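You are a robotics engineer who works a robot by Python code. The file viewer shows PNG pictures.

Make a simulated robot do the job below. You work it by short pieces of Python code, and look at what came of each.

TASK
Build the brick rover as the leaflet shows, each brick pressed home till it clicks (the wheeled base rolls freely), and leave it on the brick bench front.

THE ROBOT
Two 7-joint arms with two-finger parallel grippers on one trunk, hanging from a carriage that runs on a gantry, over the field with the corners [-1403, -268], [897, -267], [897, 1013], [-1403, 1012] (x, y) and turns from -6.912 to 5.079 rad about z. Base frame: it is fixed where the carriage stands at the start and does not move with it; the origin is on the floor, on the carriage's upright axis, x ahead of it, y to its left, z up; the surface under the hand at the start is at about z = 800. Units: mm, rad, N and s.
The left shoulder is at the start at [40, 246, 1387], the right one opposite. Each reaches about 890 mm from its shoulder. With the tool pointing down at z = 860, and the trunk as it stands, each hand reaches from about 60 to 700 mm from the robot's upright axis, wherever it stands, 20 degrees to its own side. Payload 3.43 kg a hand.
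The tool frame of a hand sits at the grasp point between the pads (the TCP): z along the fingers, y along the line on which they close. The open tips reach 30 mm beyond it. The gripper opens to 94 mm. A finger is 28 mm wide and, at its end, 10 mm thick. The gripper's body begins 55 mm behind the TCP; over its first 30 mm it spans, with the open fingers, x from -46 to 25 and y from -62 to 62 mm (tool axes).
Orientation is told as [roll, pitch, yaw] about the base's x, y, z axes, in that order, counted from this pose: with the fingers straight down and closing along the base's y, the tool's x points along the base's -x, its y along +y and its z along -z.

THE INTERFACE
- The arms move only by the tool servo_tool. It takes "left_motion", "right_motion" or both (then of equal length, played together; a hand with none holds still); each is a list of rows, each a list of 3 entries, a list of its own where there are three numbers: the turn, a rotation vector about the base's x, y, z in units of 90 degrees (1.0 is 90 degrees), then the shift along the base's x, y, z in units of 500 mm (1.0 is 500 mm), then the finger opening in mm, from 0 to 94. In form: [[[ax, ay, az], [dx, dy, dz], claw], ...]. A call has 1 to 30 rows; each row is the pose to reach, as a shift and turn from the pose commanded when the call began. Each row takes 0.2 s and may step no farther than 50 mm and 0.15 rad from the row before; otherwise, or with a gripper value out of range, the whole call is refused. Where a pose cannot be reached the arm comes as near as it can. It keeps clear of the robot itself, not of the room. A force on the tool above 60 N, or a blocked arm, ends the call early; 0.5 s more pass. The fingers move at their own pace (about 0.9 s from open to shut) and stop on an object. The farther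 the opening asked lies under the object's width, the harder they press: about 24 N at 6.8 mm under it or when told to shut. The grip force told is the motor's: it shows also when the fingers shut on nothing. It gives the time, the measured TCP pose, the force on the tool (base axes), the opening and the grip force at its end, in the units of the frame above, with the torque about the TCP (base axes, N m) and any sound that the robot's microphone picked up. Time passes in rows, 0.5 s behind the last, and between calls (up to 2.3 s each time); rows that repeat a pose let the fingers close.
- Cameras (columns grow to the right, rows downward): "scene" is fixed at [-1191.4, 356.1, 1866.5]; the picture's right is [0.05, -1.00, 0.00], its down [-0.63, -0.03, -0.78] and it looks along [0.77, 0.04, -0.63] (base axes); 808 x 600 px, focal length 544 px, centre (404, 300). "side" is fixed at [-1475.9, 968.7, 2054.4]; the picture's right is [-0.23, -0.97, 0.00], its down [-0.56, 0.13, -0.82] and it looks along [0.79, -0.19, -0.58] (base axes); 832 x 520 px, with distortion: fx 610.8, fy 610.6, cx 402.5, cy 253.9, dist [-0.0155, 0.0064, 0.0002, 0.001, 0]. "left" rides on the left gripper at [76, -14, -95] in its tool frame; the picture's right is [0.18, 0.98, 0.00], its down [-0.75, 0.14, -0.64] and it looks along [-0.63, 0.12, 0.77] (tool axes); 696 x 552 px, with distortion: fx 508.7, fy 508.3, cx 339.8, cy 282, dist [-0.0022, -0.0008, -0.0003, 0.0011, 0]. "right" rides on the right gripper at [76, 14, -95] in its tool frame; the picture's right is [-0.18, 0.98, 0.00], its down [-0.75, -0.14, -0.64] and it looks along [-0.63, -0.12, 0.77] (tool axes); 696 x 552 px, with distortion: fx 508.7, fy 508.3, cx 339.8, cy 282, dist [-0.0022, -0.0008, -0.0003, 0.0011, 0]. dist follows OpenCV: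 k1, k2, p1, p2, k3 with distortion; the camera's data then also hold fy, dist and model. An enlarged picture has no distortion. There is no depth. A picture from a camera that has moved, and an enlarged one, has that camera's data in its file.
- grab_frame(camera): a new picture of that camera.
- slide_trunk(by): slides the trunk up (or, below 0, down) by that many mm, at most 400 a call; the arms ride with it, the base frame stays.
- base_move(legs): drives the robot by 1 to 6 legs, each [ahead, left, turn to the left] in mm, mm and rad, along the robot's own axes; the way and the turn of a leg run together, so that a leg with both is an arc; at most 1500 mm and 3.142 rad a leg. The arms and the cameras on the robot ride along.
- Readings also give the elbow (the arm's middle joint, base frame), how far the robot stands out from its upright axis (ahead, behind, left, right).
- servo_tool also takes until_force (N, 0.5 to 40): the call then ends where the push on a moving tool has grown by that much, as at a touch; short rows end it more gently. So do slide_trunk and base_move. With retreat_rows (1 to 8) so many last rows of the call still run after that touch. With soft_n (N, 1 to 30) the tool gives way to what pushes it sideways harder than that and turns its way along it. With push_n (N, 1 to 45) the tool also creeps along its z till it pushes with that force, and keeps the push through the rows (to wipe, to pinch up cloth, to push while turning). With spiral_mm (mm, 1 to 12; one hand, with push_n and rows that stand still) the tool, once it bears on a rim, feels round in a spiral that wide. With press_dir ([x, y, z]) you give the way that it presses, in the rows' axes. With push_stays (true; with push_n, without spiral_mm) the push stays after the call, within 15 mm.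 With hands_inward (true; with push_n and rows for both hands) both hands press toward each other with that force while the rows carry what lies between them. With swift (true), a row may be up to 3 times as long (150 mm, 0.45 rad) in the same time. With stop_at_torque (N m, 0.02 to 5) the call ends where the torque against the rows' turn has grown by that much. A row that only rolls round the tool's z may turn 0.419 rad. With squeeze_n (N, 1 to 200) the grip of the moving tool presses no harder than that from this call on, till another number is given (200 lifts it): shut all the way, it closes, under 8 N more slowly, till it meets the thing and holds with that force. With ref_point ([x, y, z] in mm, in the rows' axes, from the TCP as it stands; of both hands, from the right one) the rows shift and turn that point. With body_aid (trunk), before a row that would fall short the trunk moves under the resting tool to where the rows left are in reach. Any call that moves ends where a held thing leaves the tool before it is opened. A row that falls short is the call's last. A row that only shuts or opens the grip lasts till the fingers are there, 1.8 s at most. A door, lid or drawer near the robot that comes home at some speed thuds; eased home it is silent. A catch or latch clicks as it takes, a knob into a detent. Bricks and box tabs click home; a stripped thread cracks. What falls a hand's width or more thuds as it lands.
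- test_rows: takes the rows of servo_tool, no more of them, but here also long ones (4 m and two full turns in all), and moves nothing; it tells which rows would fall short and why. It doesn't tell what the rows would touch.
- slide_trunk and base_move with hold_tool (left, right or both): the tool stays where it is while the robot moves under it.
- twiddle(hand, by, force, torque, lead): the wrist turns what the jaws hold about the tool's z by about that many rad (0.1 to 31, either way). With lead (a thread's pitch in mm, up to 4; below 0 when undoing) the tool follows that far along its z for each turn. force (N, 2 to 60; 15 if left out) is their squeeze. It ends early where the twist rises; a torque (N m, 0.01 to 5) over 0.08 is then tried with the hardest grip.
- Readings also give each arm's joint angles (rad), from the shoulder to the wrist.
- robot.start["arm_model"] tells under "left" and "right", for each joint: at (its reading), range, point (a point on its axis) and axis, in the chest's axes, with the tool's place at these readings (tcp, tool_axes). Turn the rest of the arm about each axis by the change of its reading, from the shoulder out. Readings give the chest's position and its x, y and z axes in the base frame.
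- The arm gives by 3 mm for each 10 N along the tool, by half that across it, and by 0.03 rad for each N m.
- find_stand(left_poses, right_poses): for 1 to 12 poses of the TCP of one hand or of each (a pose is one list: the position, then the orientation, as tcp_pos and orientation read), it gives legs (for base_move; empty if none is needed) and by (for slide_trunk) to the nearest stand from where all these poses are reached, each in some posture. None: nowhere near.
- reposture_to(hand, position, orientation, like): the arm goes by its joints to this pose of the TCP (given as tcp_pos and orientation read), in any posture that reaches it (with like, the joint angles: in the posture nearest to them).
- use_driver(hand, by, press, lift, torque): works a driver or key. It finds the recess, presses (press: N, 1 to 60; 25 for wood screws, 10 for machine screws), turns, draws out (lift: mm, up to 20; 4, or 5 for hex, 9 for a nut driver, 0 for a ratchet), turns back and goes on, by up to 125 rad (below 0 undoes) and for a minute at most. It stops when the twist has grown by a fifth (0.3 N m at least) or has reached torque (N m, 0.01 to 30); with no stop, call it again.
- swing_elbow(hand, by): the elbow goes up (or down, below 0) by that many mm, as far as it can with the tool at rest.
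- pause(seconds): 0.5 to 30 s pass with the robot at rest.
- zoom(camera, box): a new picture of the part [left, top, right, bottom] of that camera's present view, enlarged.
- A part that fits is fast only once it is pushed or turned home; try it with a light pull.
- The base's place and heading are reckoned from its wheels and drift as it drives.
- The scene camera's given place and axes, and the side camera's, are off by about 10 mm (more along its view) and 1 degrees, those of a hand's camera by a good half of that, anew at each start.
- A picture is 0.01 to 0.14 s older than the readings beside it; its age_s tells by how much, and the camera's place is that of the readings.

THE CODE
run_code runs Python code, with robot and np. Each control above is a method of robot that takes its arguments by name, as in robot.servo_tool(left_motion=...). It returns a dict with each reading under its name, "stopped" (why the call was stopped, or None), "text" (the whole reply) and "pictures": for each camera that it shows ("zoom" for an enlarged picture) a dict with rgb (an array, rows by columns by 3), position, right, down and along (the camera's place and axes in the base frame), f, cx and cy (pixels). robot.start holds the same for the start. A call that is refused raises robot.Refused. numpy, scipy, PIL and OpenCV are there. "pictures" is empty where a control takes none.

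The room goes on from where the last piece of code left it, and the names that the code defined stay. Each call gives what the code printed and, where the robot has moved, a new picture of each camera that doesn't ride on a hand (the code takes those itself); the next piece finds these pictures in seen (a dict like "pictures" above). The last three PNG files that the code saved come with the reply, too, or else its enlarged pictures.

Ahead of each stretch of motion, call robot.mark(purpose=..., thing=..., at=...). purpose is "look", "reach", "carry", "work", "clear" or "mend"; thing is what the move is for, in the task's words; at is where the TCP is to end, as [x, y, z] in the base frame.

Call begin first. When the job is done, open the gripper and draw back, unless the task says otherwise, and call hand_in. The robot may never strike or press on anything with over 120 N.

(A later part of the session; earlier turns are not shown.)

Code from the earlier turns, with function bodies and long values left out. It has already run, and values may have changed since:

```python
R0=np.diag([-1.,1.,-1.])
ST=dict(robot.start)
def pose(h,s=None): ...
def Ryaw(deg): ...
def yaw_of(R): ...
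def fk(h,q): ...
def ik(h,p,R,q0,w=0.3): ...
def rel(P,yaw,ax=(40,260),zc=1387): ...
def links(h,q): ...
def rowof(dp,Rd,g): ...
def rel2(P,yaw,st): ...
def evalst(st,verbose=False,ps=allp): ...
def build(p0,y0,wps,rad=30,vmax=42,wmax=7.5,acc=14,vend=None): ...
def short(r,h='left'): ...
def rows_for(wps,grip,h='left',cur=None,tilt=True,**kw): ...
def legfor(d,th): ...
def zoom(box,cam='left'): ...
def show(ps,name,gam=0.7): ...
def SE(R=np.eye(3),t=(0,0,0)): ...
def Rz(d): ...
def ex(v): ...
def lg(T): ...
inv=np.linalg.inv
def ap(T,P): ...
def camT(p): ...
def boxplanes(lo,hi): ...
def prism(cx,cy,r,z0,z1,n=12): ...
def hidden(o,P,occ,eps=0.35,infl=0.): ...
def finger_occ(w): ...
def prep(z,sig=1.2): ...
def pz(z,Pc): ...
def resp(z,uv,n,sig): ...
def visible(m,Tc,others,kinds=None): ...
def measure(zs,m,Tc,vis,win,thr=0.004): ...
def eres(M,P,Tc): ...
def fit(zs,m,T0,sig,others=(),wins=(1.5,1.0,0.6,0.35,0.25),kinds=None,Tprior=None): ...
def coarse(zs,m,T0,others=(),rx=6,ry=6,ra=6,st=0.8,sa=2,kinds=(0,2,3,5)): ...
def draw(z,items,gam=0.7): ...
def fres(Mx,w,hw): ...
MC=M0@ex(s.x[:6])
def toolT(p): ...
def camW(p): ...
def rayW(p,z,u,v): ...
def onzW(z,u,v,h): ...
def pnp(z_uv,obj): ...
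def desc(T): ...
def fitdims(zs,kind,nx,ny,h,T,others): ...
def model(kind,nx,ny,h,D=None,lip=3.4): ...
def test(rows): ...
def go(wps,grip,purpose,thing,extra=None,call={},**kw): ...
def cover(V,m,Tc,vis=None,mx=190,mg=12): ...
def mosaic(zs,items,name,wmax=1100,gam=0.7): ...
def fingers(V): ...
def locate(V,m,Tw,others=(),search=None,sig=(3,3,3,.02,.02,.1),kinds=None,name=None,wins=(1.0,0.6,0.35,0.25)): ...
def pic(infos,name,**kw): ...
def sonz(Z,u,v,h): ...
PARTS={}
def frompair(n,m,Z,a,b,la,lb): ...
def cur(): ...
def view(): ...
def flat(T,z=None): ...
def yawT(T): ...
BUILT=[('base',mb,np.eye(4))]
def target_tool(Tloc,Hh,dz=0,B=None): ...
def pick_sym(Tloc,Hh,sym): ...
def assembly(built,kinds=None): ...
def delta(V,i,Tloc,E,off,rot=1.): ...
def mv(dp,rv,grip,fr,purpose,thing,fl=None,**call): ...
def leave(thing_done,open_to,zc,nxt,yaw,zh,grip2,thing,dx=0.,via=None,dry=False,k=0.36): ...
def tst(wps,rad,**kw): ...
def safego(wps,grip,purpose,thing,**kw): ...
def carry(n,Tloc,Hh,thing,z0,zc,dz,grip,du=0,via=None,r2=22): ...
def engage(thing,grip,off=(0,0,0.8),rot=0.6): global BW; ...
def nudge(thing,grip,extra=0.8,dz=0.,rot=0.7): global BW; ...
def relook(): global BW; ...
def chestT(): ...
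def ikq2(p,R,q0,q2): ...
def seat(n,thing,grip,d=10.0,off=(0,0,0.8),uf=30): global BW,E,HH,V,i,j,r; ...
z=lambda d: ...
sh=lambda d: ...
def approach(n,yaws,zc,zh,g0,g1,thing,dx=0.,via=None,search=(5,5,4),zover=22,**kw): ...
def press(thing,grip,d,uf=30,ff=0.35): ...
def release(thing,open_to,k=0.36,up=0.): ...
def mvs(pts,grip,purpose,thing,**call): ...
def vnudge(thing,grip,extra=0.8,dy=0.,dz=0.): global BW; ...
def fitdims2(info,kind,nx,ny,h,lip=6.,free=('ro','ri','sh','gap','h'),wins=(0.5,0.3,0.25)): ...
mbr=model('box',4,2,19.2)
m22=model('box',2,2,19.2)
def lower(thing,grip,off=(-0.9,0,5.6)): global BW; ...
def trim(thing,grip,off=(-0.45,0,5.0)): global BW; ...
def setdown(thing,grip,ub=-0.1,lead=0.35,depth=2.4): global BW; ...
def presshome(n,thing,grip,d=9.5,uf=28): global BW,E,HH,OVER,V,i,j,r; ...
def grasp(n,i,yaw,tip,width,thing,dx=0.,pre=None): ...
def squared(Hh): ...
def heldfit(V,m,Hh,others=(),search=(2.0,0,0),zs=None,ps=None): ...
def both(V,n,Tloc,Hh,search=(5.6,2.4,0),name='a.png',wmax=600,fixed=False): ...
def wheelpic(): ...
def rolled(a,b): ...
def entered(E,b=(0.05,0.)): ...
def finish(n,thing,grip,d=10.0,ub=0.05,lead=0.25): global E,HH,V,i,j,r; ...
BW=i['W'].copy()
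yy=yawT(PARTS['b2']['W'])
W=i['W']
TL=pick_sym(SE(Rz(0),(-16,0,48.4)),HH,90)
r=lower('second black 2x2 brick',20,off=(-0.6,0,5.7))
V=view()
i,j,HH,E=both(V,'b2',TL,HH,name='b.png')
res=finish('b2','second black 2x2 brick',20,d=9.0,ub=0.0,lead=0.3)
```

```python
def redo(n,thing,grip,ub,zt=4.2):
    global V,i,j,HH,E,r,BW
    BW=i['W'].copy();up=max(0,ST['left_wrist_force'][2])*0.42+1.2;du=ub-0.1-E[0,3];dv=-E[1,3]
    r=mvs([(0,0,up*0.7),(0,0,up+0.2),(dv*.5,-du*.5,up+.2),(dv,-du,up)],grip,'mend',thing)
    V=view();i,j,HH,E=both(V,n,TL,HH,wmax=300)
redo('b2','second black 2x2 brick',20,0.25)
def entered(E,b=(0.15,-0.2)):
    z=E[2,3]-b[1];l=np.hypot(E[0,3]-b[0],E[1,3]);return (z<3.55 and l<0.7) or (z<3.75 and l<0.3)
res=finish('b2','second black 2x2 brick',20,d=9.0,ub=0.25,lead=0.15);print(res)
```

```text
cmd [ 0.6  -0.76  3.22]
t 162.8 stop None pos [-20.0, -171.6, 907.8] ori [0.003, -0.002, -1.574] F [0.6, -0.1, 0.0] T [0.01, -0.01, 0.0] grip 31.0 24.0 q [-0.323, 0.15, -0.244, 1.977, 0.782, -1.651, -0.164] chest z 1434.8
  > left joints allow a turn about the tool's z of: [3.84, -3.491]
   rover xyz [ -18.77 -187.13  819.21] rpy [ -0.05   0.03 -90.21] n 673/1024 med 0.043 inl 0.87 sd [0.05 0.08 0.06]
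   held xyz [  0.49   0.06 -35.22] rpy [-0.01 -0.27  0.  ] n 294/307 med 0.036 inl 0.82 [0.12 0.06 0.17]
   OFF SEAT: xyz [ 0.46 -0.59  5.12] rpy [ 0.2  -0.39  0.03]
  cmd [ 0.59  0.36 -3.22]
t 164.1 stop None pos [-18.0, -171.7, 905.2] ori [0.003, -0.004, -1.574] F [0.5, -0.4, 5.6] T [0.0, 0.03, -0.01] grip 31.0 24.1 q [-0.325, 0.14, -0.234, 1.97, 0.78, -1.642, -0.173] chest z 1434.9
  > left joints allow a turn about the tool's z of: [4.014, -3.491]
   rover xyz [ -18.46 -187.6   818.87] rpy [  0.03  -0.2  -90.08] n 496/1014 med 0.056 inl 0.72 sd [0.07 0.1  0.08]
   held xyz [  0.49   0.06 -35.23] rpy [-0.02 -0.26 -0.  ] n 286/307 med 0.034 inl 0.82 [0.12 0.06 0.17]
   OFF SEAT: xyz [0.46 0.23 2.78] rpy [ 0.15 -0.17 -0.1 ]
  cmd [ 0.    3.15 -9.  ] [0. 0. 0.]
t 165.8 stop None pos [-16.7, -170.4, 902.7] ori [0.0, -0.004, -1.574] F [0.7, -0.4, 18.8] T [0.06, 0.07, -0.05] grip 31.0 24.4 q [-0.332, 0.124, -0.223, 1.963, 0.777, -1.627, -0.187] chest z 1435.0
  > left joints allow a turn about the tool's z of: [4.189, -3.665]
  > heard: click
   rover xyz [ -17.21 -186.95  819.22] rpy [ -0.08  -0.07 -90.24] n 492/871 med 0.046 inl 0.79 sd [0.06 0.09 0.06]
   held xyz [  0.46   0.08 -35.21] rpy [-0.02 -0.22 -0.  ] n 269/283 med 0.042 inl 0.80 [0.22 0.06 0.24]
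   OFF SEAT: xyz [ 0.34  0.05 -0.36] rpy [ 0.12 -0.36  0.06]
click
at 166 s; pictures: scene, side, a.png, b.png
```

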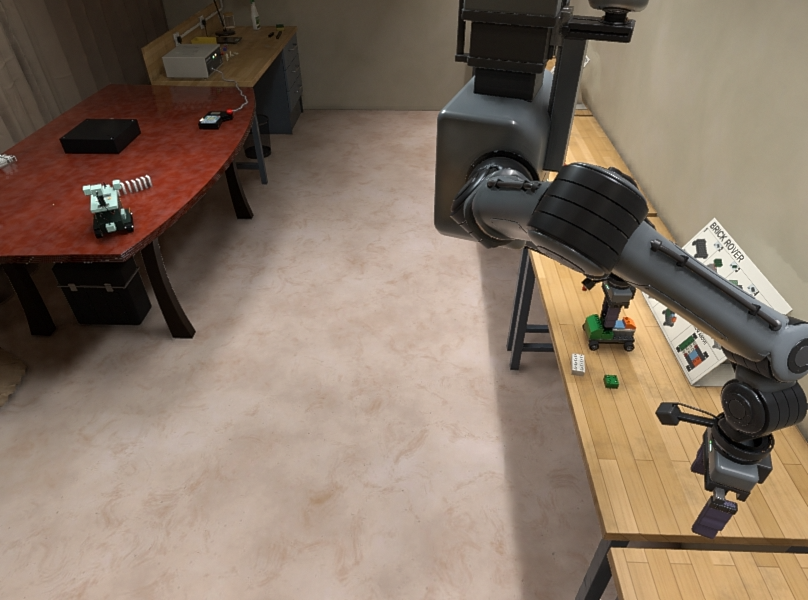

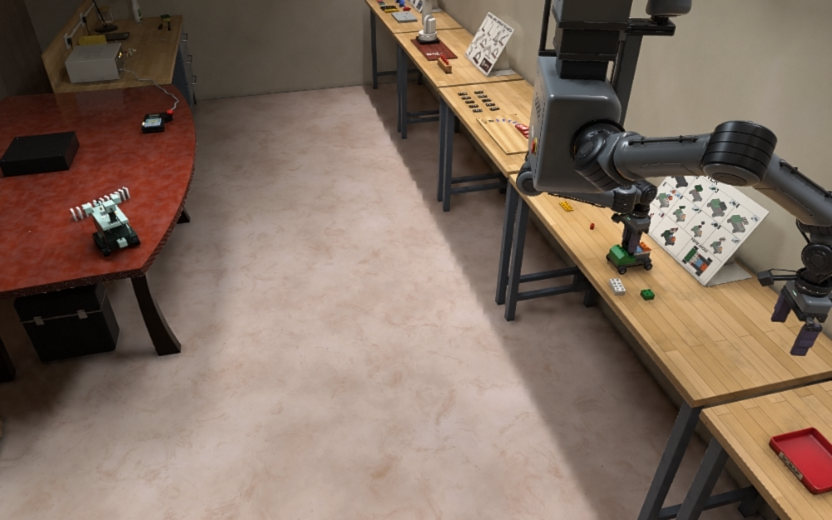

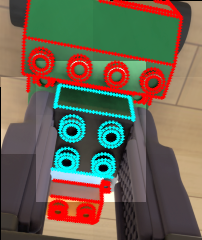

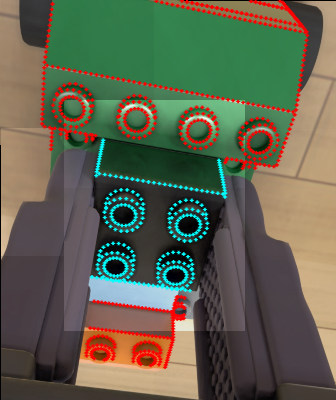

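```python
BUILT.append(('b2',m22,TL))
release('second black 2x2 brick',44,k=0.42);V,i=relook()
PARTS['white']['W']=SE(t=(0.5,-2.5,0))@flat(PARTS['white']['W'],797.2);yy=yawT(PARTS['white']['W'])-90
V,i,yw=approach('white',[yy],942,858,44,79,'white 2x4 brick',dx=-0.8,zover=55,search=(5,5,4))
assert i['inl']>0.65 and abs(i['W'][2,3]-797)<1.5
W=i['W'];V,j,HH=grasp('white',i,yawT(W)-90,4.0,63.4,'white 2x4 brick',dx=-0.8)
assert j['inl']>0.6
TL=pick_sym(SE(Rz(90),(-16,0,67.6)),HH,180)
r=carry('white',TL,HH,'white 2x4 brick',930,948,13,52,du=-4,r2=10)
V=view();i,j,HH,E=both(V,'white',TL,HH,search=(5.6,3.2,2),name='b.png')
assert np.hypot(E[0,3],E[1,3])<8 and i['inl']>0.6 and j['inl']>0.6
r=lower('white 2x4 brick',52,off=(-0.6,0,5.7))
V=view();i,j,HH,E=both(V,'white',TL,HH,name='b.png')
```

```text
t 167.4 stop None pos [-16.7, -170.9, 903.4] ori [0.0, -0.004, -1.574] F [-0.6, 0.0, -0.3] T [0.03, -0.04, 0.01] grip 44.3 0.1 q [-0.33, 0.126, -0.22, 1.969, 0.775, -1.634, -0.188] chest z 1434.8
  > left joints allow a turn about the tool's z of: [4.014, -3.491]
  released at [ -17.3 -170.5  903.2] from [ -17.2 -170.6  902.4]
   rover xyz [ -17.24 -185.29  818.77] rpy [  0.05   0.14 -90.23] n 1241/1629 med 0.052 inl 0.82 sd [0.05 0.03 0.06]
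t 169.7 stop None pos [-130.7, -81.1, 859.5] ori [0.003, 0.004, -1.762] F [0.2, 0.6, -0.2] T [0.02, 0.01, -0.02] grip 78.9 0.0 q [-0.314, 0.176, -0.648, 1.857, 0.703, -1.487, 0.113] chest z 1434.3
  > left joints allow a turn about the tool's z of: [6.283, -1.92]
  rows 10 miss [-1.3  -1.24  0.99] xyz [-130.87  -80.09  858.99] rpy [   0.19    0.26 -100.98]
   white xyz [-130.69  -78.52  796.5 ] rpy [  0.15   0.1  -11.15] n 595/635 med 0.031 inl 0.83 sd [0.07 0.09 0.12]
t 171.8 stop None pos [-130.0, -76.8, 831.2] ori [-0.003, -0.001, -1.769] F [0.5, -0.1, 4.3] T [0.05, 0.13, -0.03] grip 63.1 23.9 q [-0.358, 0.091, -0.557, 1.772, 0.635, -1.384, 0.066] chest z 1434.3
  > left joints allow a turn about the tool's z of: [6.283, -1.047]
  rows 5 miss [ 0.82  1.73 -0.4 ] xyz [-129.71  -76.    830.1 ] rpy [  -0.17    0.07 -101.42]
   held xyz [  1.96   0.05 -33.1 ] rpy [-0.33 -0.05 90.02] n 543/581 med 0.048 inl 0.79 [0.05 0.1  0.11]
   held xyz [  2.     0.04 -33.11] rpy [-0.41 -0.05 90.02] n 544/581 med 0.047 inl 0.79 [0.05 0.09 0.11]
t 174.5 stop None pos [-15.9, -163.9, 932.1] ori [0.002, 0.001, -1.576] F [-0.5, -0.6, 0.1] T [0.01, -0.02, 0.03] grip 63.1 23.7 q [-0.316, 0.253, -0.323, 2.054, 0.888, -1.735, -0.157] chest z 1434.3
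  > left joints allow a turn about the tool's z of: [3.665, -3.316]
  rows 11 miss [ 0.91 -0.14 -1.03] xyz [ -16.26 -163.66  931.46] rpy [  0.11   0.1  -90.3 ]
   rover xyz [ -17.25 -185.14  819.14] rpy [  0.01   0.11 -90.16] n 766/1063 med 0.057 inl 0.80 sd [0.06 0.08 0.07]
   held xyz [  2.02   0.04 -33.14] rpy [-0.28 -0.05 90.04] n 545/581 med 0.043 inl 0.85 [0.04 0.08 0.1 ]
   OFF SEAT: xyz [-3.67  1.04 11.54] rpy [ 0.15 -0.28 -0.1 ]
  cmd [-1.05 -3.06 -5.85] [-0. -0.  0.]
t 175.5 stop None pos [-18.3, -168.1, 925.7] ori [0.002, 0.001, -1.576] F [-0.8, 0.2, 0.5] T [0.0, -0.01, 0.01] grip 63.1 24.2 q [-0.307, 0.234, -0.318, 2.032, 0.887, -1.719, -0.169] chest z 1434.3
  > left joints allow a turn about the tool's z of: [3.665, -3.316]
   rover xyz [ -16.78 -185.88  818.72] rpy [ -0.06   0.03 -90.21] n 642/1072 med 0.058 inl 0.73 sd [0.06 0.09 0.08]
   held xyz [  2.03   0.03 -33.09] rpy [-0.35 -0.06 90.05] n 546/581 med 0.039 inl 0.83 [0.04 0.07 0.1 ]
   OFF SEAT: xyz [-0.37 -1.48  6.31] rpy [ 0.24 -0.33 -0.05]
at 176 s; pictures: scene, side, a.png, b.png
```

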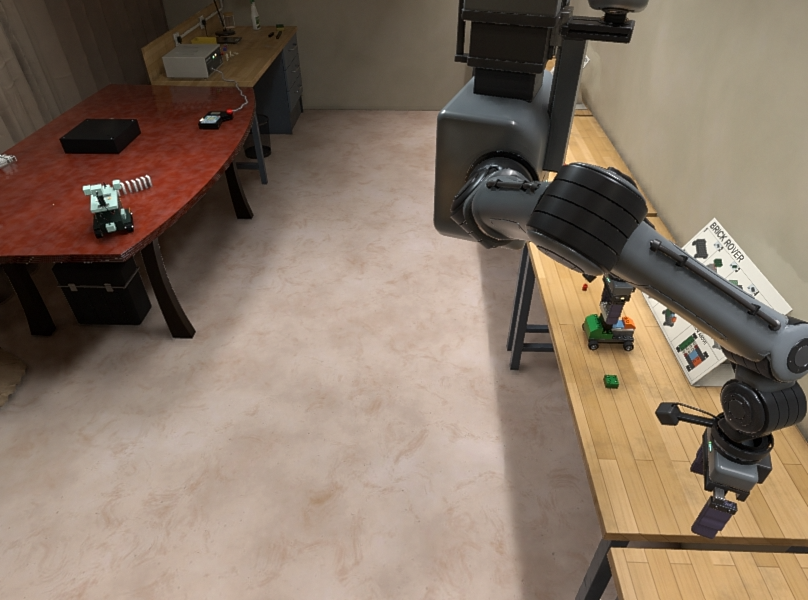

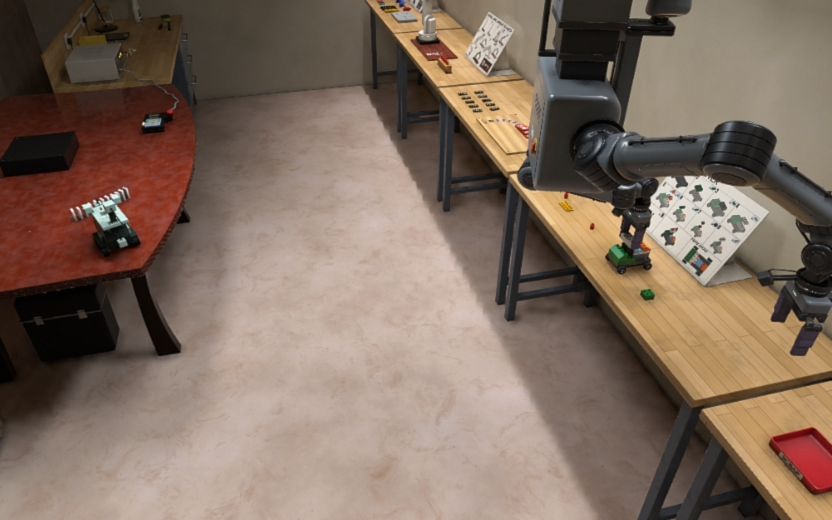

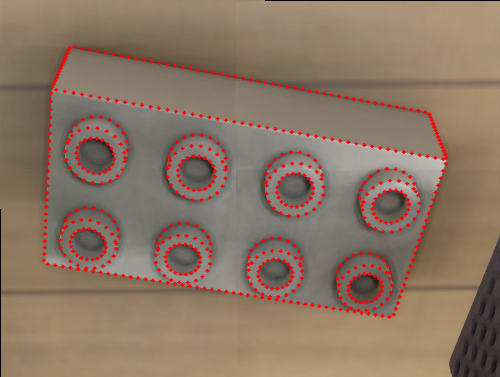

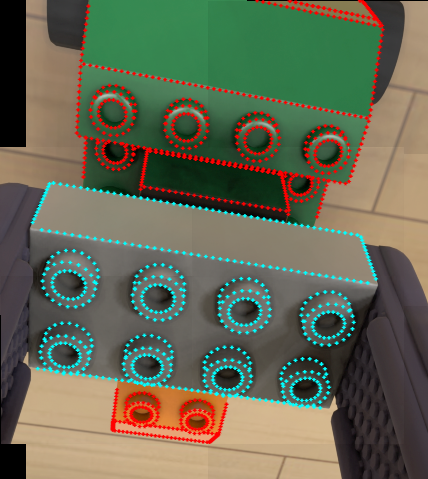

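```python
BW=i['W'].copy()
r=mvs([(0.8,-0.1,-0.4),(1.5,-0.2,-0.9)],52,'carry','white 2x4 brick')
V=view();i,j,HH,E=both(V,'white',TL,HH,wmax=300)
assert abs(E[0,3])<1.0 and abs(E[1,3])<1.0
res=finish('white','white 2x4 brick',52,d=9.5,ub=0.15,lead=0.25);print(res)
```

```text
cmd [ 1.5 -0.2 -0.9]
t 176.1 stop None pos [-16.6, -167.2, 925.4] ori [0.002, 0.001, -1.576] F [0.9, 0.0, -1.2] T [0.0, -0.02, 0.01] grip 63.1 23.6 q [-0.312, 0.229, -0.309, 2.028, 0.887, -1.714, -0.18] chest z 1434.3
  > left joints allow a turn about the tool's z of: [3.665, -3.316]
   rover xyz [ -16.34 -185.57  819.14] rpy [ -0.03   0.15 -90.26] n 712/1069 med 0.051 inl 0.79 sd [0.07 0.08 0.07]
   held xyz [  2.02   0.04 -33.12] rpy [-0.3  -0.05 90.04] n 549/581 med 0.039 inl 0.83 [0.04 0.08 0.1 ]
   OFF SEAT: xyz [-0.77 -0.35  5.32] rpy [ 0.21 -0.35 -0.02]
  cmd [ 0.35 -0.67 -3.42]
t 177.1 stop None pos [-16.9, -168.4, 924.3] ori [-0.001, -0.001, -1.579] F [0.1, 1.3, 5.7] T [0.08, 0.02, 0.0] grip 63.1 24.0 q [-0.309, 0.22, -0.3, 2.021, 0.885, -1.712, -0.19] chest z 1434.5
  > left joints allow a turn about the tool's z of: [3.665, -3.491]
   rover xyz [ -16.81 -185.65  819.34] rpy [  0.1   -0.12 -90.09] n 469/1079 med 0.058 inl 0.72 sd [0.15 0.1  0.14]
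   held xyz [  2.02   0.04 -33.11] rpy [-0.31 -0.05 90.04] n 540/581 med 0.039 inl 0.85 [0.04 0.08 0.1 ]
   OFF SEAT: xyz [1.36 0.32 3.67] rpy [-0.07 -0.17 -0.28]
not entered
at 177 s; pictures: scene, side, a.png
```

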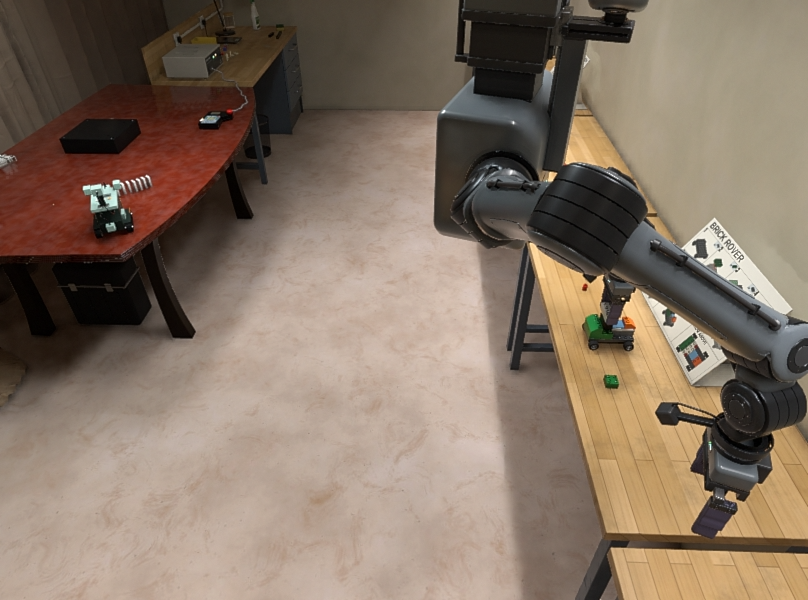

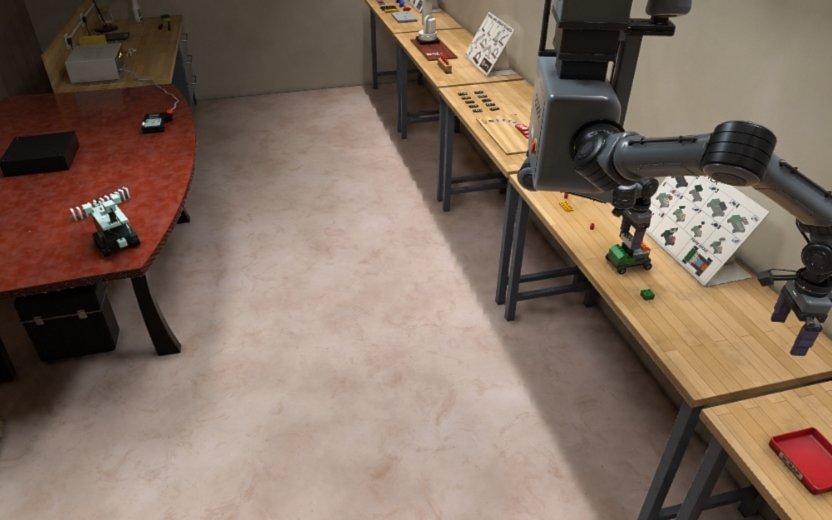

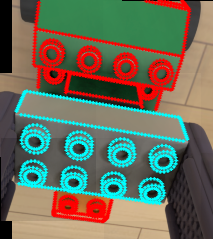

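```python
def polish(i,n=8,sig=(3,3,3,.004,.004,.02)):
    """several restarts; keep the fit with most close edge points"""
    def score(k): return float((np.exp(-0.5*(k['e']/0.07)**2)*k['M'][:,5]).sum())
    best=i;V_C=i['W']@inv(i['Tc']);rg=np.random.default_rng(1)
    for t in range(n):
        Tw=flat(best['W'])@SE(Rz(rg.normal()*0.15),rg.normal(size=3)*[.4,.2,.4]*(t>0))
        T,k=fit(i['zs'],i['m'],inv(V_C)@Tw,sig,i['oth'],wins=(0.8,0.5,0.35,0.25,0.25));k.update(zs=i['zs'],Tc=T,m=i['m'],oth=i['oth'],W=V_C@T)
        if score(k)>score(best): best=k
    print('   polished',desc(best['W']),'n',best['n'],'med %.3f'%best['med'],'score %.0f <- %.0f'%(score(best),score(i)))
    return best
import time;t=time.time()
i=polish(i);E=inv(i['Tc']@SE(t=TL[:3,3]))@j['Tc']@SE(TL[:3,:3].T);print(desc(E),time.time()-t)
pic([i,j],'a.png',wmax=1100,gam=0.55)
```

```text
polished xyz [ -16.75 -186.01  818.88] rpy [  0.01   0.13 -90.24] n 720 med 0.050 score 484 <- 267
xyz [0.7  0.1  4.06] rpy [ 0.02 -0.42 -0.13] 10.852993249893188
at 177 s; pictures: a.png
```

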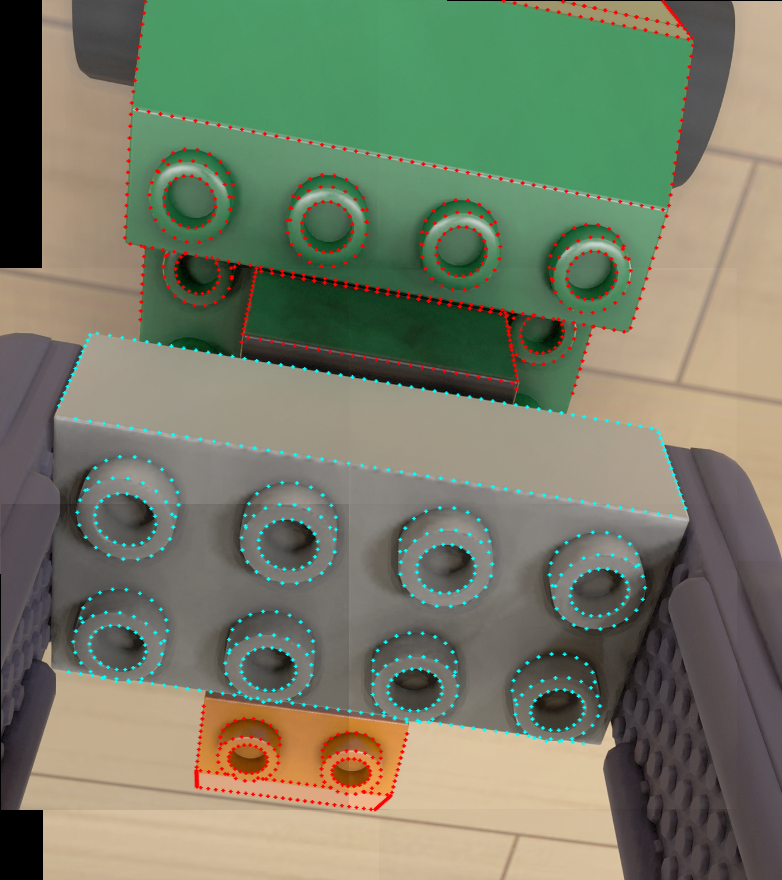

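```python
def both(V,n,Tloc,Hh,search=(5.6,2.4,0),name='a.png',wmax=600,fixed=False):
    m=PARTS[n]['m'];A=assembly(BUILT);Tj=inv(MC)@Hh
    i=locate(V,A,flat(BW),others=[(Tj,m['occ'],1.2)],search=search,sig=(3,3,3,.005,.005,.05),name='rover')
    if i['inl']<0.6:
        i=locate(V,A,flat(BW),others=[(Tj,m['occ'],1.2)],search=(12,3.2,2),sig=(3,3,3,.005,.005,.05),name='rover again')
    i=polish(i,5)
    j=heldfit(V,m,Hh,[(i['Tc'],A['occ'],0.)],ps=0.02 if fixed else None)
    if fixed: j['Tc']=Tj
    Hn=MC@j['Tc']
    E=inv(i['Tc']@SE(t=Tloc[:3,3]))@j['Tc']@SE(Tloc[:3,:3].T)
    print('   OFF SEAT:',desc(E))
    if name: pic([i,j],name,wmax=wmax)
    return i,j,Hn,E
BW=i['W'].copy()
r=mvs([(0,0,2.4),(0,0.8,3.7),(0,2.0,3.9),(-0.1,1.1,3.4)],52,'mend','white 2x4 brick')
V=view();i,j,HH,E=both(V,'white',TL,HH,wmax=300)
assert -1.0<E[0,3]<0.45 and abs(E[1,3])<1.0
res=finish('white','white 2x4 brick',52,d=9.5,ub=0.15,lead=0.4);print(res)
```

```text
cmd [-0.1  1.1  3.4]
t 178.2 stop None pos [-15.9, -166.2, 923.7] ori [0.002, -0.001, -1.575] F [0.0, 0.7, -0.2] T [0.01, -0.02, 0.0] grip 63.1 23.6 q [-0.314, 0.227, -0.305, 2.03, 0.885, -1.714, -0.182] chest z 1434.3
  > left joints allow a turn about the tool's z of: [3.665, -3.316]
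   rover xyz [ -16.48 -185.29  818.16] rpy [  0.     0.   -90.21] n 651/1070 med 0.048 inl 0.79 sd [0.06 0.09 0.08]
   polished xyz [ -16.36 -185.25  817.81] rpy [  0.05   0.06 -90.16] n 724 med 0.052 score 488 <- 434
   held xyz [  2.02   0.04 -33.11] rpy [-0.31 -0.05 90.04] n 544/581 med 0.040 inl 0.85 [0.04 0.08 0.1 ]
   OFF SEAT: xyz [-1.14  0.86  4.62] rpy [ 0.12 -0.36 -0.09]
Traceback (most recent call last):
  File "code84", line 18, in <module>
    assert -1.0<E[0,3]<0.45 and abs(E[1,3])<1.0
           ^^^^^^^^^^^^^^^^^^^^^^^^^^^^^^^^^^^^
AssertionError
at 178 s; pictures: scene, side, a.png
```

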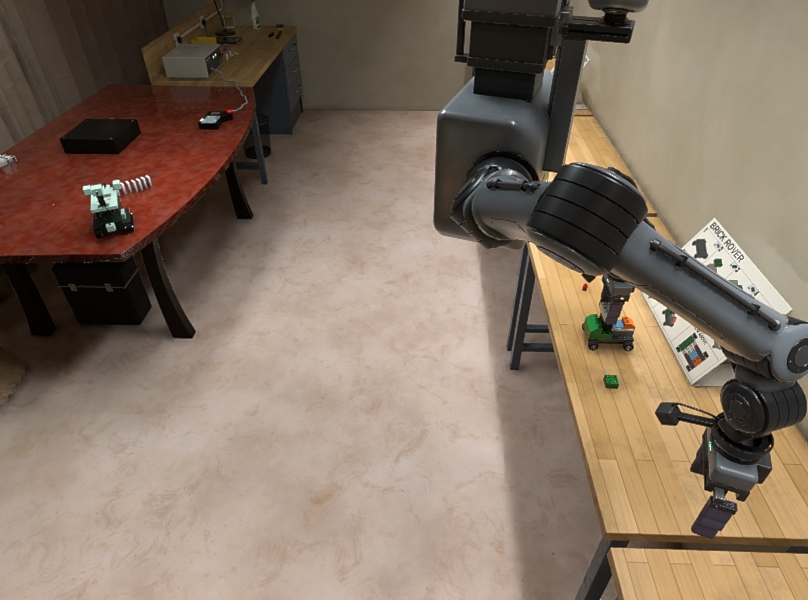

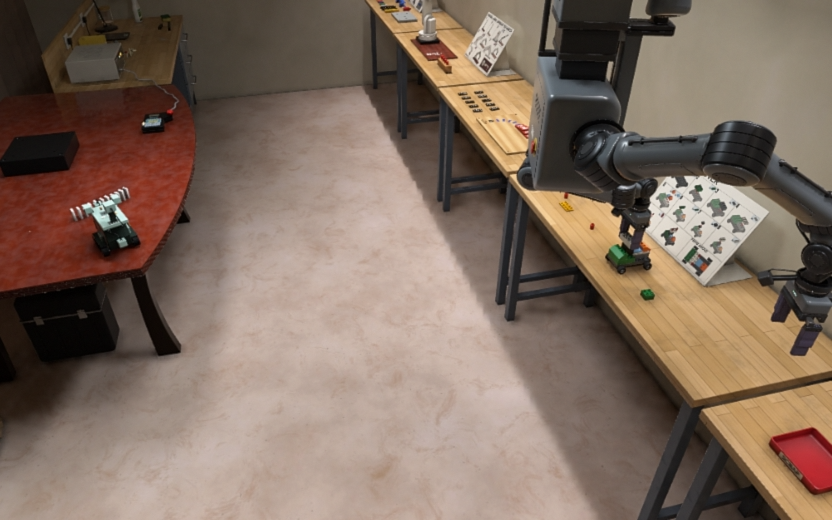

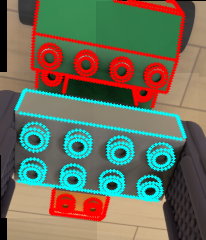

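```python
BW=i['W'].copy()
r=mvs([(-0.35,-0.45,0.1),(-0.7,-0.9,0.1)],52,'carry','white 2x4 brick')
V=view();i,j,HH,E=both(V,'white',TL,HH,wmax=300)
assert -0.8<E[0,3]<0.45 and abs(E[1,3])<0.9
res=finish('white','white 2x4 brick',52,d=9.5,ub=0.1,lead=0.4);print(res)
```

```text
cmd [-0.7 -0.9  0.1]
t 178.7 stop None pos [-18.4, -166.4, 925.2] ori [0.002, -0.001, -1.575] F [-0.3, -0.2, 0.2] T [0.02, 0.0, 0.02] grip 63.1 23.8 q [-0.309, 0.23, -0.311, 2.03, 0.883, -1.717, -0.175] chest z 1434.3
  > left joints allow a turn about the tool's z of: [3.665, -3.316]
   rover xyz [ -17.82 -184.77  818.88] rpy [  0.04   0.09 -90.15] n 702/1075 med 0.048 inl 0.76 sd [0.07 0.08 0.08]
   polished xyz [ -17.84 -184.65  819.  ] rpy [  0.02   0.12 -90.15] n 730 med 0.053 score 493 <- 456
   held xyz [  2.01   0.04 -33.1 ] rpy [-0.32 -0.06 90.03] n 543/581 med 0.037 inl 0.85 [0.04 0.08 0.1 ]
   OFF SEAT: xyz [0.28 0.25 5.07] rpy [ 0.13 -0.43 -0.1 ]
  cmd [-0.25  0.58 -3.17]
t 179.8 stop None pos [-17.9, -168.1, 923.2] ori [0.0, -0.003, -1.578] F [-2.3, -0.2, 6.3] T [-0.06, 0.07, -0.01] grip 63.1 23.9 q [-0.311, 0.22, -0.304, 2.025, 0.883, -1.709, -0.185] chest z 1434.5
  > left joints allow a turn about the tool's z of: [3.665, -3.316]
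   rover xyz [ -16.81 -185.47  818.29] rpy [  0.01   0.14 -90.19] n 756/1069 med 0.060 inl 0.76 sd [0.08 0.08 0.08]
   polished xyz [ -16.75 -185.62  818.17] rpy [  0.05   0.01 -90.21] n 730 med 0.054 score 485 <- 468
   held xyz [  2.03   0.04 -33.12] rpy [-0.3  -0.06 90.04] n 545/581 med 0.040 inl 0.84 [0.04 0.08 0.1 ]
   OFF SEAT: xyz [ 0.49 -1.19  4.14] rpy [-0.02 -0.42 -0.16]
  cmd [1.99 0.   0.  ]
t 181.0 stop None pos [-17.3, -167.9, 922.0] ori [-0.002, -0.001, -1.578] F [-1.8, 0.3, 4.6] T [-0.01, 0.06, 0.02] grip 63.1 24.3 q [-0.314, 0.216, -0.297, 2.023, 0.883, -1.707, -0.194] chest z 1434.3
  > left joints allow a turn about the tool's z of: [3.665, -3.491]
   rover xyz [ -16.99 -185.54  818.06] rpy [  0.     0.08 -90.2 ] n 674/1046 med 0.052 inl 0.78 sd [0.07 0.08 0.07]
   polished xyz [ -16.99 -185.46  818.13] rpy [  0.05   0.11 -90.14] n 698 med 0.050 score 477 <- 443
   held xyz [  2.02   0.03 -33.11] rpy [-0.31 -0.06 90.05] n 544/581 med 0.037 inl 0.85 [0.04 0.08 0.1 ]
   OFF SEAT: xyz [-0.09  0.07  3.18] rpy [-0.04 -0.41 -0.19]
  cmd [ 0.    3.32 -9.5 ] [0. 0. 0.]
t 182.6 stop None pos [-17.2, -166.4, 918.5] ori [-0.006, -0.008, -1.578] F [-3.5, 0.6, 18.0] T [-0.03, 0.12, 0.05] grip 63.1 24.0 q [-0.326, 0.197, -0.286, 2.021, 0.883, -1.684, -0.209] chest z 1434.5
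  > left joints allow a turn about the tool's z of: [3.84, -3.491]
  > heard: click
   rover xyz [ -17.63 -184.27  818.15] rpy [  0.01   0.12 -90.24] n 679/1065 med 0.042 inl 0.87 sd [0.07 0.08 0.07]
   polished xyz [ -17.65 -184.18  818.26] rpy [ -0.03   0.07 -90.26] n 737 med 0.052 score 510 <- 481
   held xyz [  2.03   0.03 -33.12] rpy [-0.33 -0.06 90.05] n 551/581 med 0.040 inl 0.86 [0.04 0.08 0.1 ]
   OFF SEAT: xyz [-0.04  0.08 -0.11] rpy [-0.23 -0.78 -0.12]
click
at 183 s; pictures: scene, side, a.png, b.png
```

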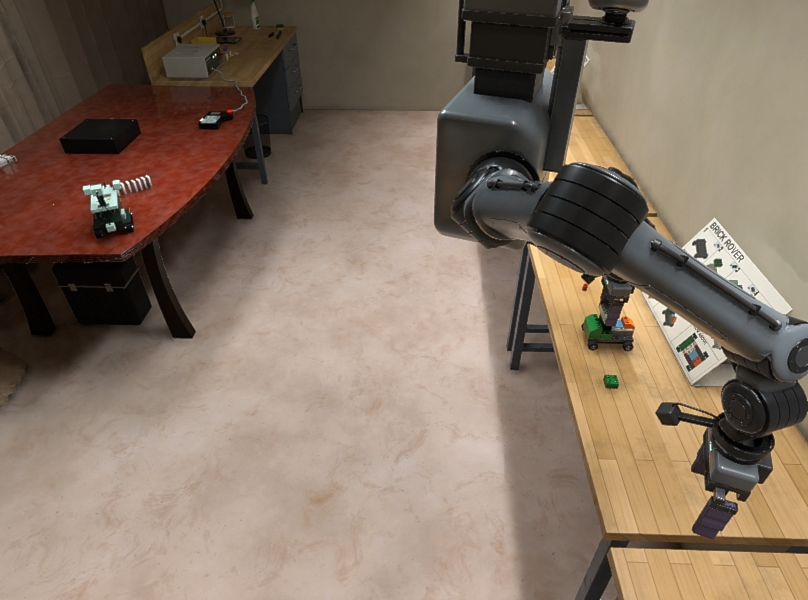

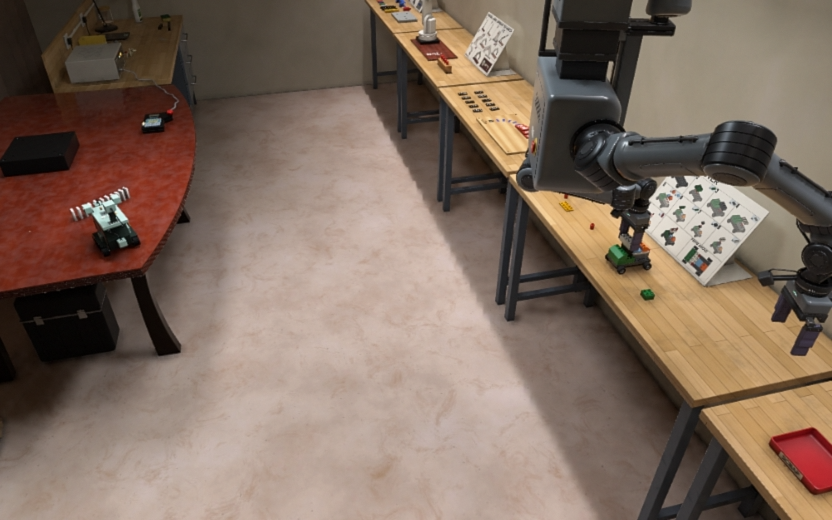

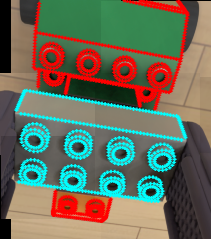

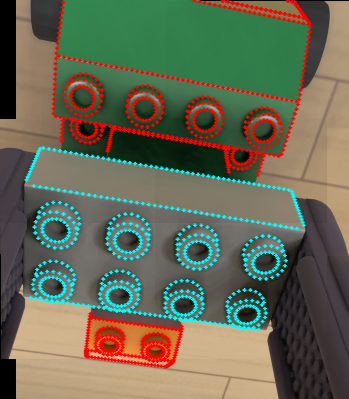

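```python
BUILT.append(('white',mbr,TL))
release('white 2x4 brick',77,k=0.42);V,i=relook();i=polish(i,3);BW=i['W'].copy()
PARTS['red2']['W']=SE(Rz(-90),(220.0,-173.7,797.0))
V,i,yw=approach('red2',[-90],962,858,77,36,'red round brick',dx=-0.9,zover=60,via=[((70,-170,958),-90)],search=(5,5,0),sig=(3,3,3,.002,.002,1e-4))
i=polish(i,4,sig=(3,3,3,.002,.002,1e-4));pic([i],'a.png',wmax=600)
```

```text
t 183.9 stop None pos [-13.3, -167.4, 920.5] ori [0.003, 0.003, -1.578] F [-0.6, -0.8, -0.2] T [0.02, 0.03, -0.01] grip 77.0 0.0 q [-0.314, 0.215, -0.291, 2.016, 0.878, -1.707, -0.195] chest z 1434.3
  > left joints allow a turn about the tool's z of: [3.665, -3.491]
  released at [ -13.8 -167.6  920.3] from [ -17.3 -166.   918.9]
   rover xyz [ -16.07 -185.03  818.44] rpy [ -0.01  -0.01 -90.34] n 880/1771 med 0.066 inl 0.70 sd [0.06 0.1  0.08]
   polished xyz [ -16.07 -185.03  818.44] rpy [ -0.01  -0.01 -90.34] n 880 med 0.066 score 429 <- 429
t 187.3 stop None pos [217.3, -173.2, 857.6] ori [0.002, -0.001, -1.571] F [-1.1, 0.4, -0.6] T [0.03, 0.01, 0.0] grip 36.1 0.0 q [-0.168, -0.206, 0.785, 1.778, 0.429, -1.506, -0.894] chest z 1434.5
  > left joints allow a turn about the tool's z of: [4.887, -2.618]
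  rows 13 miss [-2.28  0.16 -0.82] xyz [ 217.72 -172.64  857.18] rpy [  0.11   0.03 -89.98]
   red2 xyz [ 219.07 -175.9   795.66] rpy [  0.01  -0.01 -90.  ] n 120/125 med 0.065 inl 0.67 sd [0.39 0.09 0.71]
   polished xyz [ 219.07 -175.9   795.66] rpy [  0.01  -0.01 -90.  ] n 120 med 0.065 score 68 <- 68
at 187 s; pictures: scene, side, a.png
```

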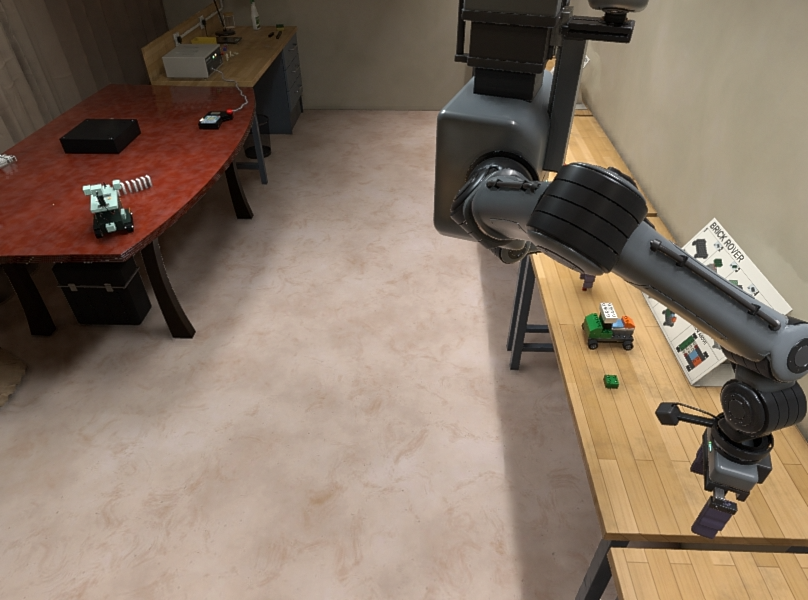

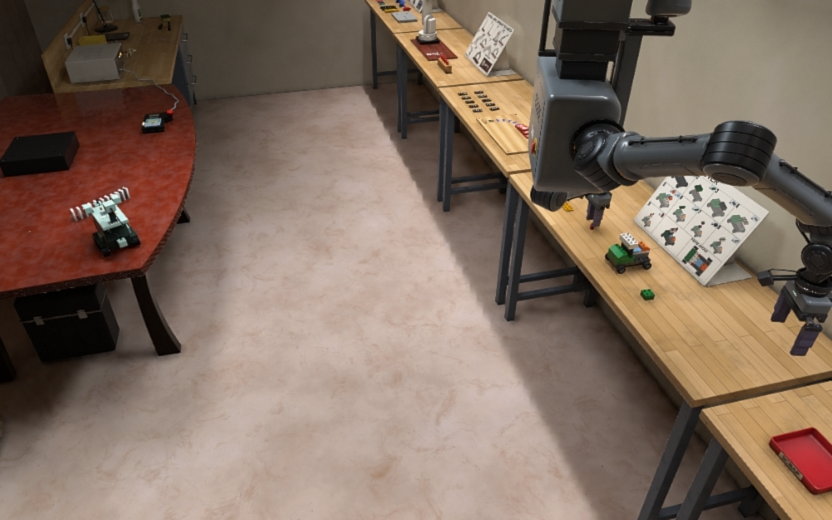

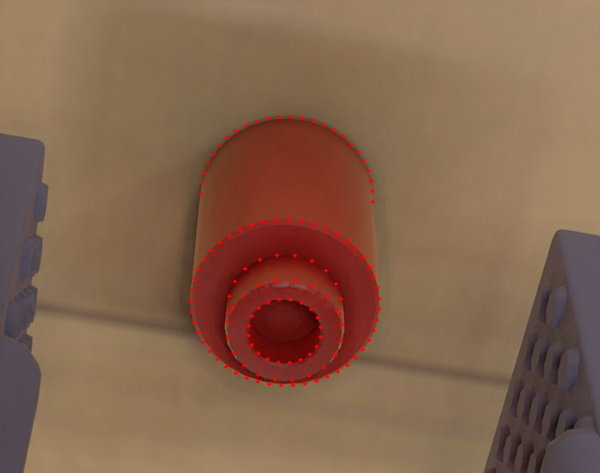

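```python
def ontable(V,i,sz=0.05):
    W=i['W'];o=V['C'][:3,3];c=ap(W,[0,0,12.]);c2=o+(c-o)*((797.0+12)-o[2])/(c[2]-o[2])
    Tw=SE(Rz(yawT(W)),c2-[0,0,12]);T,k=fit(i['zs'],i['m'],inv(V['C'])@Tw,(3,3,sz,.001,.001,1e-4),i['oth'],wins=(0.6,0.4,0.3))
    k.update(zs=i['zs'],Tc=T,m=i['m'],oth=i['oth'],W=V['C']@T);print('   on table',desc(k['W']),'med %.3f'%k['med']);return k
i=ontable(V,i);Vh,ih=V,i
W=i['W'];V,j,HH=grasp('red2',i,-90,9.0,15.5,'red round brick',dx=-0.9)
print('table-based z in tool',797.0-V['H'][2,3])
pic([j],'a.png',wmax=700,gam=0.55)
```

```text
on table xyz [ 218.94 -175.17  797.  ] rpy [  0.  -0. -90.] med 0.061
t 189.1 stop None pos [221.0, -174.6, 836.8] ori [0.002, -0.001, -1.571] F [-1.3, -0.7, 0.3] T [0.03, -0.01, 0.0] grip 14.6 24.3 q [-0.131, -0.216, 0.827, 1.705, 0.405, -1.445, -0.908] chest z 1434.5
  > left joints allow a turn about the tool's z of: [4.887, -1.571]
  rows 5 miss [ 1.43 -0.22  0.38] xyz [ 220.37 -174.49  836.38] rpy [  0.1   -0.   -89.93]
   held xyz [  1.6    0.11 -39.49] rpy [-0.03 -0.02  0.  ] n 86/95 med 0.075 inl 0.62 [0.38 0.09 0.59]
   held xyz [  1.67   0.12 -39.58] rpy [-0.03 -0.04  0.  ] n 88/95 med 0.070 inl 0.65 [0.37 0.08 0.58]
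table-based z in tool -39.37646061872829
at 189 s; pictures: scene, side, a.png
```

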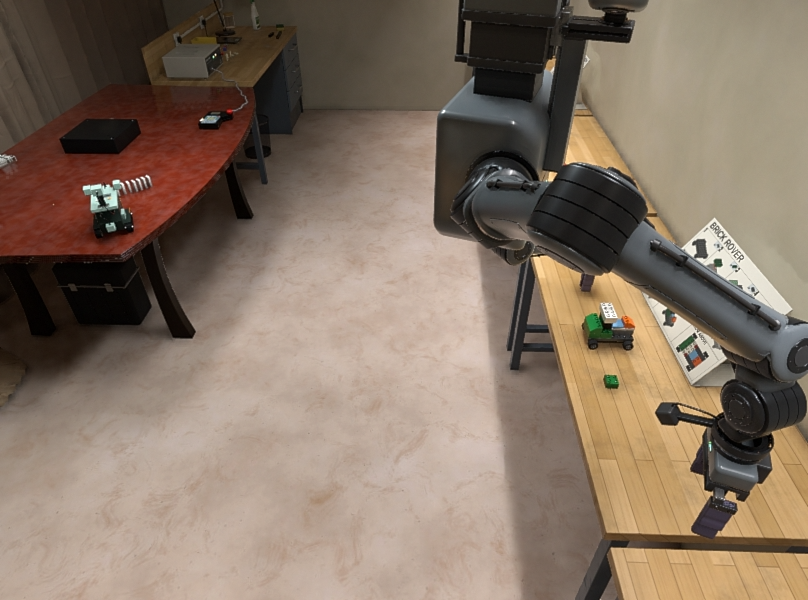

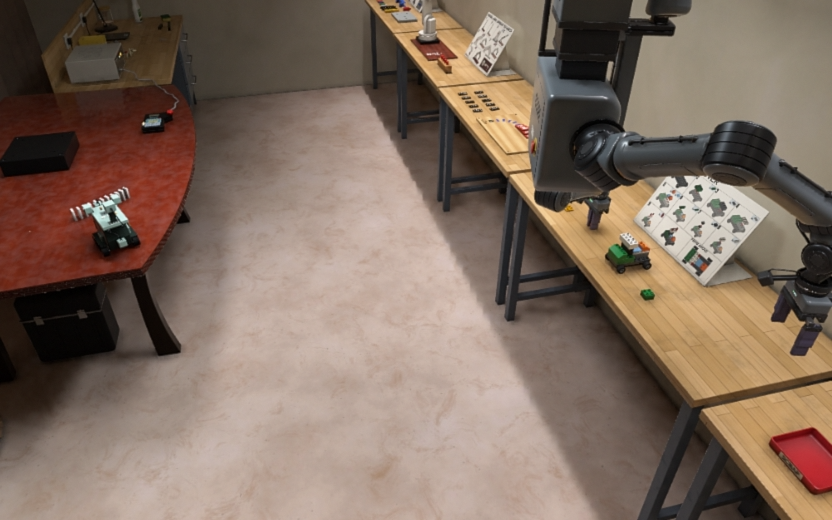

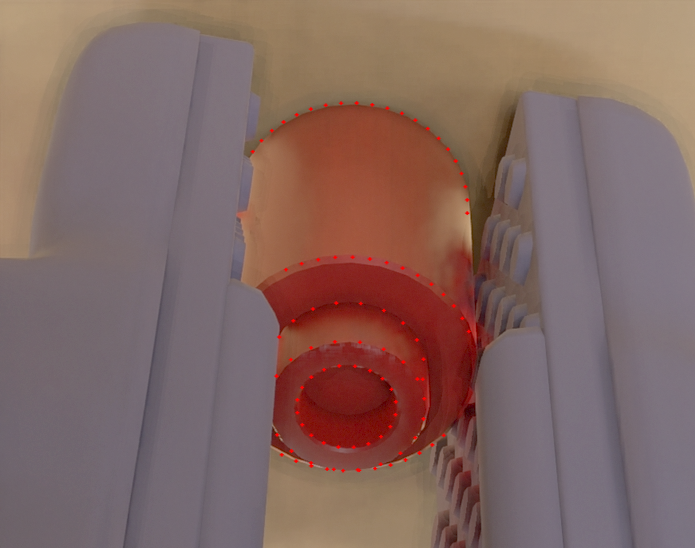

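```python
HH=SE(R0)@SE(t=(1.58,0.07,-39.45))
TL=SE(t=(-8,-24,86.8))
r=carry('red2',TL,HH,'red round brick',900,966,12,4,du=-3.5,r2=8,via=[((90,-173,964),-90)])
V=view();i,j,HH,E=both(V,'red2',TL,HH,search=(5.6,3.2,2),name='b.png',fixed=True)
assert np.hypot(E[0,3],E[1,3])<8 and i['inl']>0.6
r=lower('red round brick',4,off=(-0.5,0,5.7))
V=view();i,j,HH,E=both(V,'red2',TL,HH,name='b.png',fixed=True,wmax=800)
```

```text
t 192.6 stop None pos [-41.0, -170.7, 955.6] ori [0.0, -0.003, -1.571] F [-0.1, 0.0, 0.4] T [0.04, 0.04, 0.03] grip 14.5 23.8 q [-0.34, 0.11, -0.157, 2.119, 0.246, -1.77, 0.286] chest z 1434.7
  > left joints allow a turn about the tool's z of: [0.349, -3.142]
  rows 14 miss [-1.47  1.07 -0.49] xyz [ -41.53 -170.74  956.2 ] rpy [  0.04  -0.08 -90.01]
   rover xyz [ -13.49 -185.03  818.33] rpy [  0.29  -0.02 -90.2 ] n 932/1653 med 0.051 inl 0.78 sd [0.07 0.04 0.14]
   polished xyz [ -13.96 -184.89  818.96] rpy [  0.15  -0.1  -90.28] n 1017 med 0.044 score 689 <- 584
   held xyz [  1.59   0.09 -39.08] rpy [-0.01 -0.59  0.  ] n 92/93 med 0.064 inl 0.71 [0.36 0.09 0.67]
   OFF SEAT: xyz [-4.22 -3.28 11.09] rpy [-0.1   0.02  0.27]
  cmd [ 3.28 -3.75 -5.37] [ 0.   -0.   -0.16]
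t 193.8 stop None pos [-38.3, -176.2, 951.0] ori [-0.001, -0.002, -1.577] F [1.3, 0.1, 0.9] T [-0.01, -0.02, -0.01] grip 14.5 23.3 q [-0.339, 0.096, -0.136, 2.101, 0.243, -1.756, 0.253] chest z 1434.7
  > left joints allow a turn about the tool's z of: [2.618, -3.142]
   rover xyz [ -13.95 -186.    818.95] rpy [  0.12  -0.14 -90.15] n 1050/1667 med 0.045 inl 0.80 sd [0.06 0.04 0.1 ]
   polished xyz [ -13.97 -185.98  819.06] rpy [  0.13  -0.15 -90.13] n 1102 med 0.047 score 717 <- 713
   held xyz [  1.55   0.09 -39.03] rpy [-0.01 -0.56  0.  ] n 91/93 med 0.061 inl 0.74 [0.35 0.08 0.67]
   OFF SEAT: xyz [-0.36  0.58  6.  ] rpy [-0.18  0.03 -0.28]
at 194 s; pictures: scene, side, b.png
```

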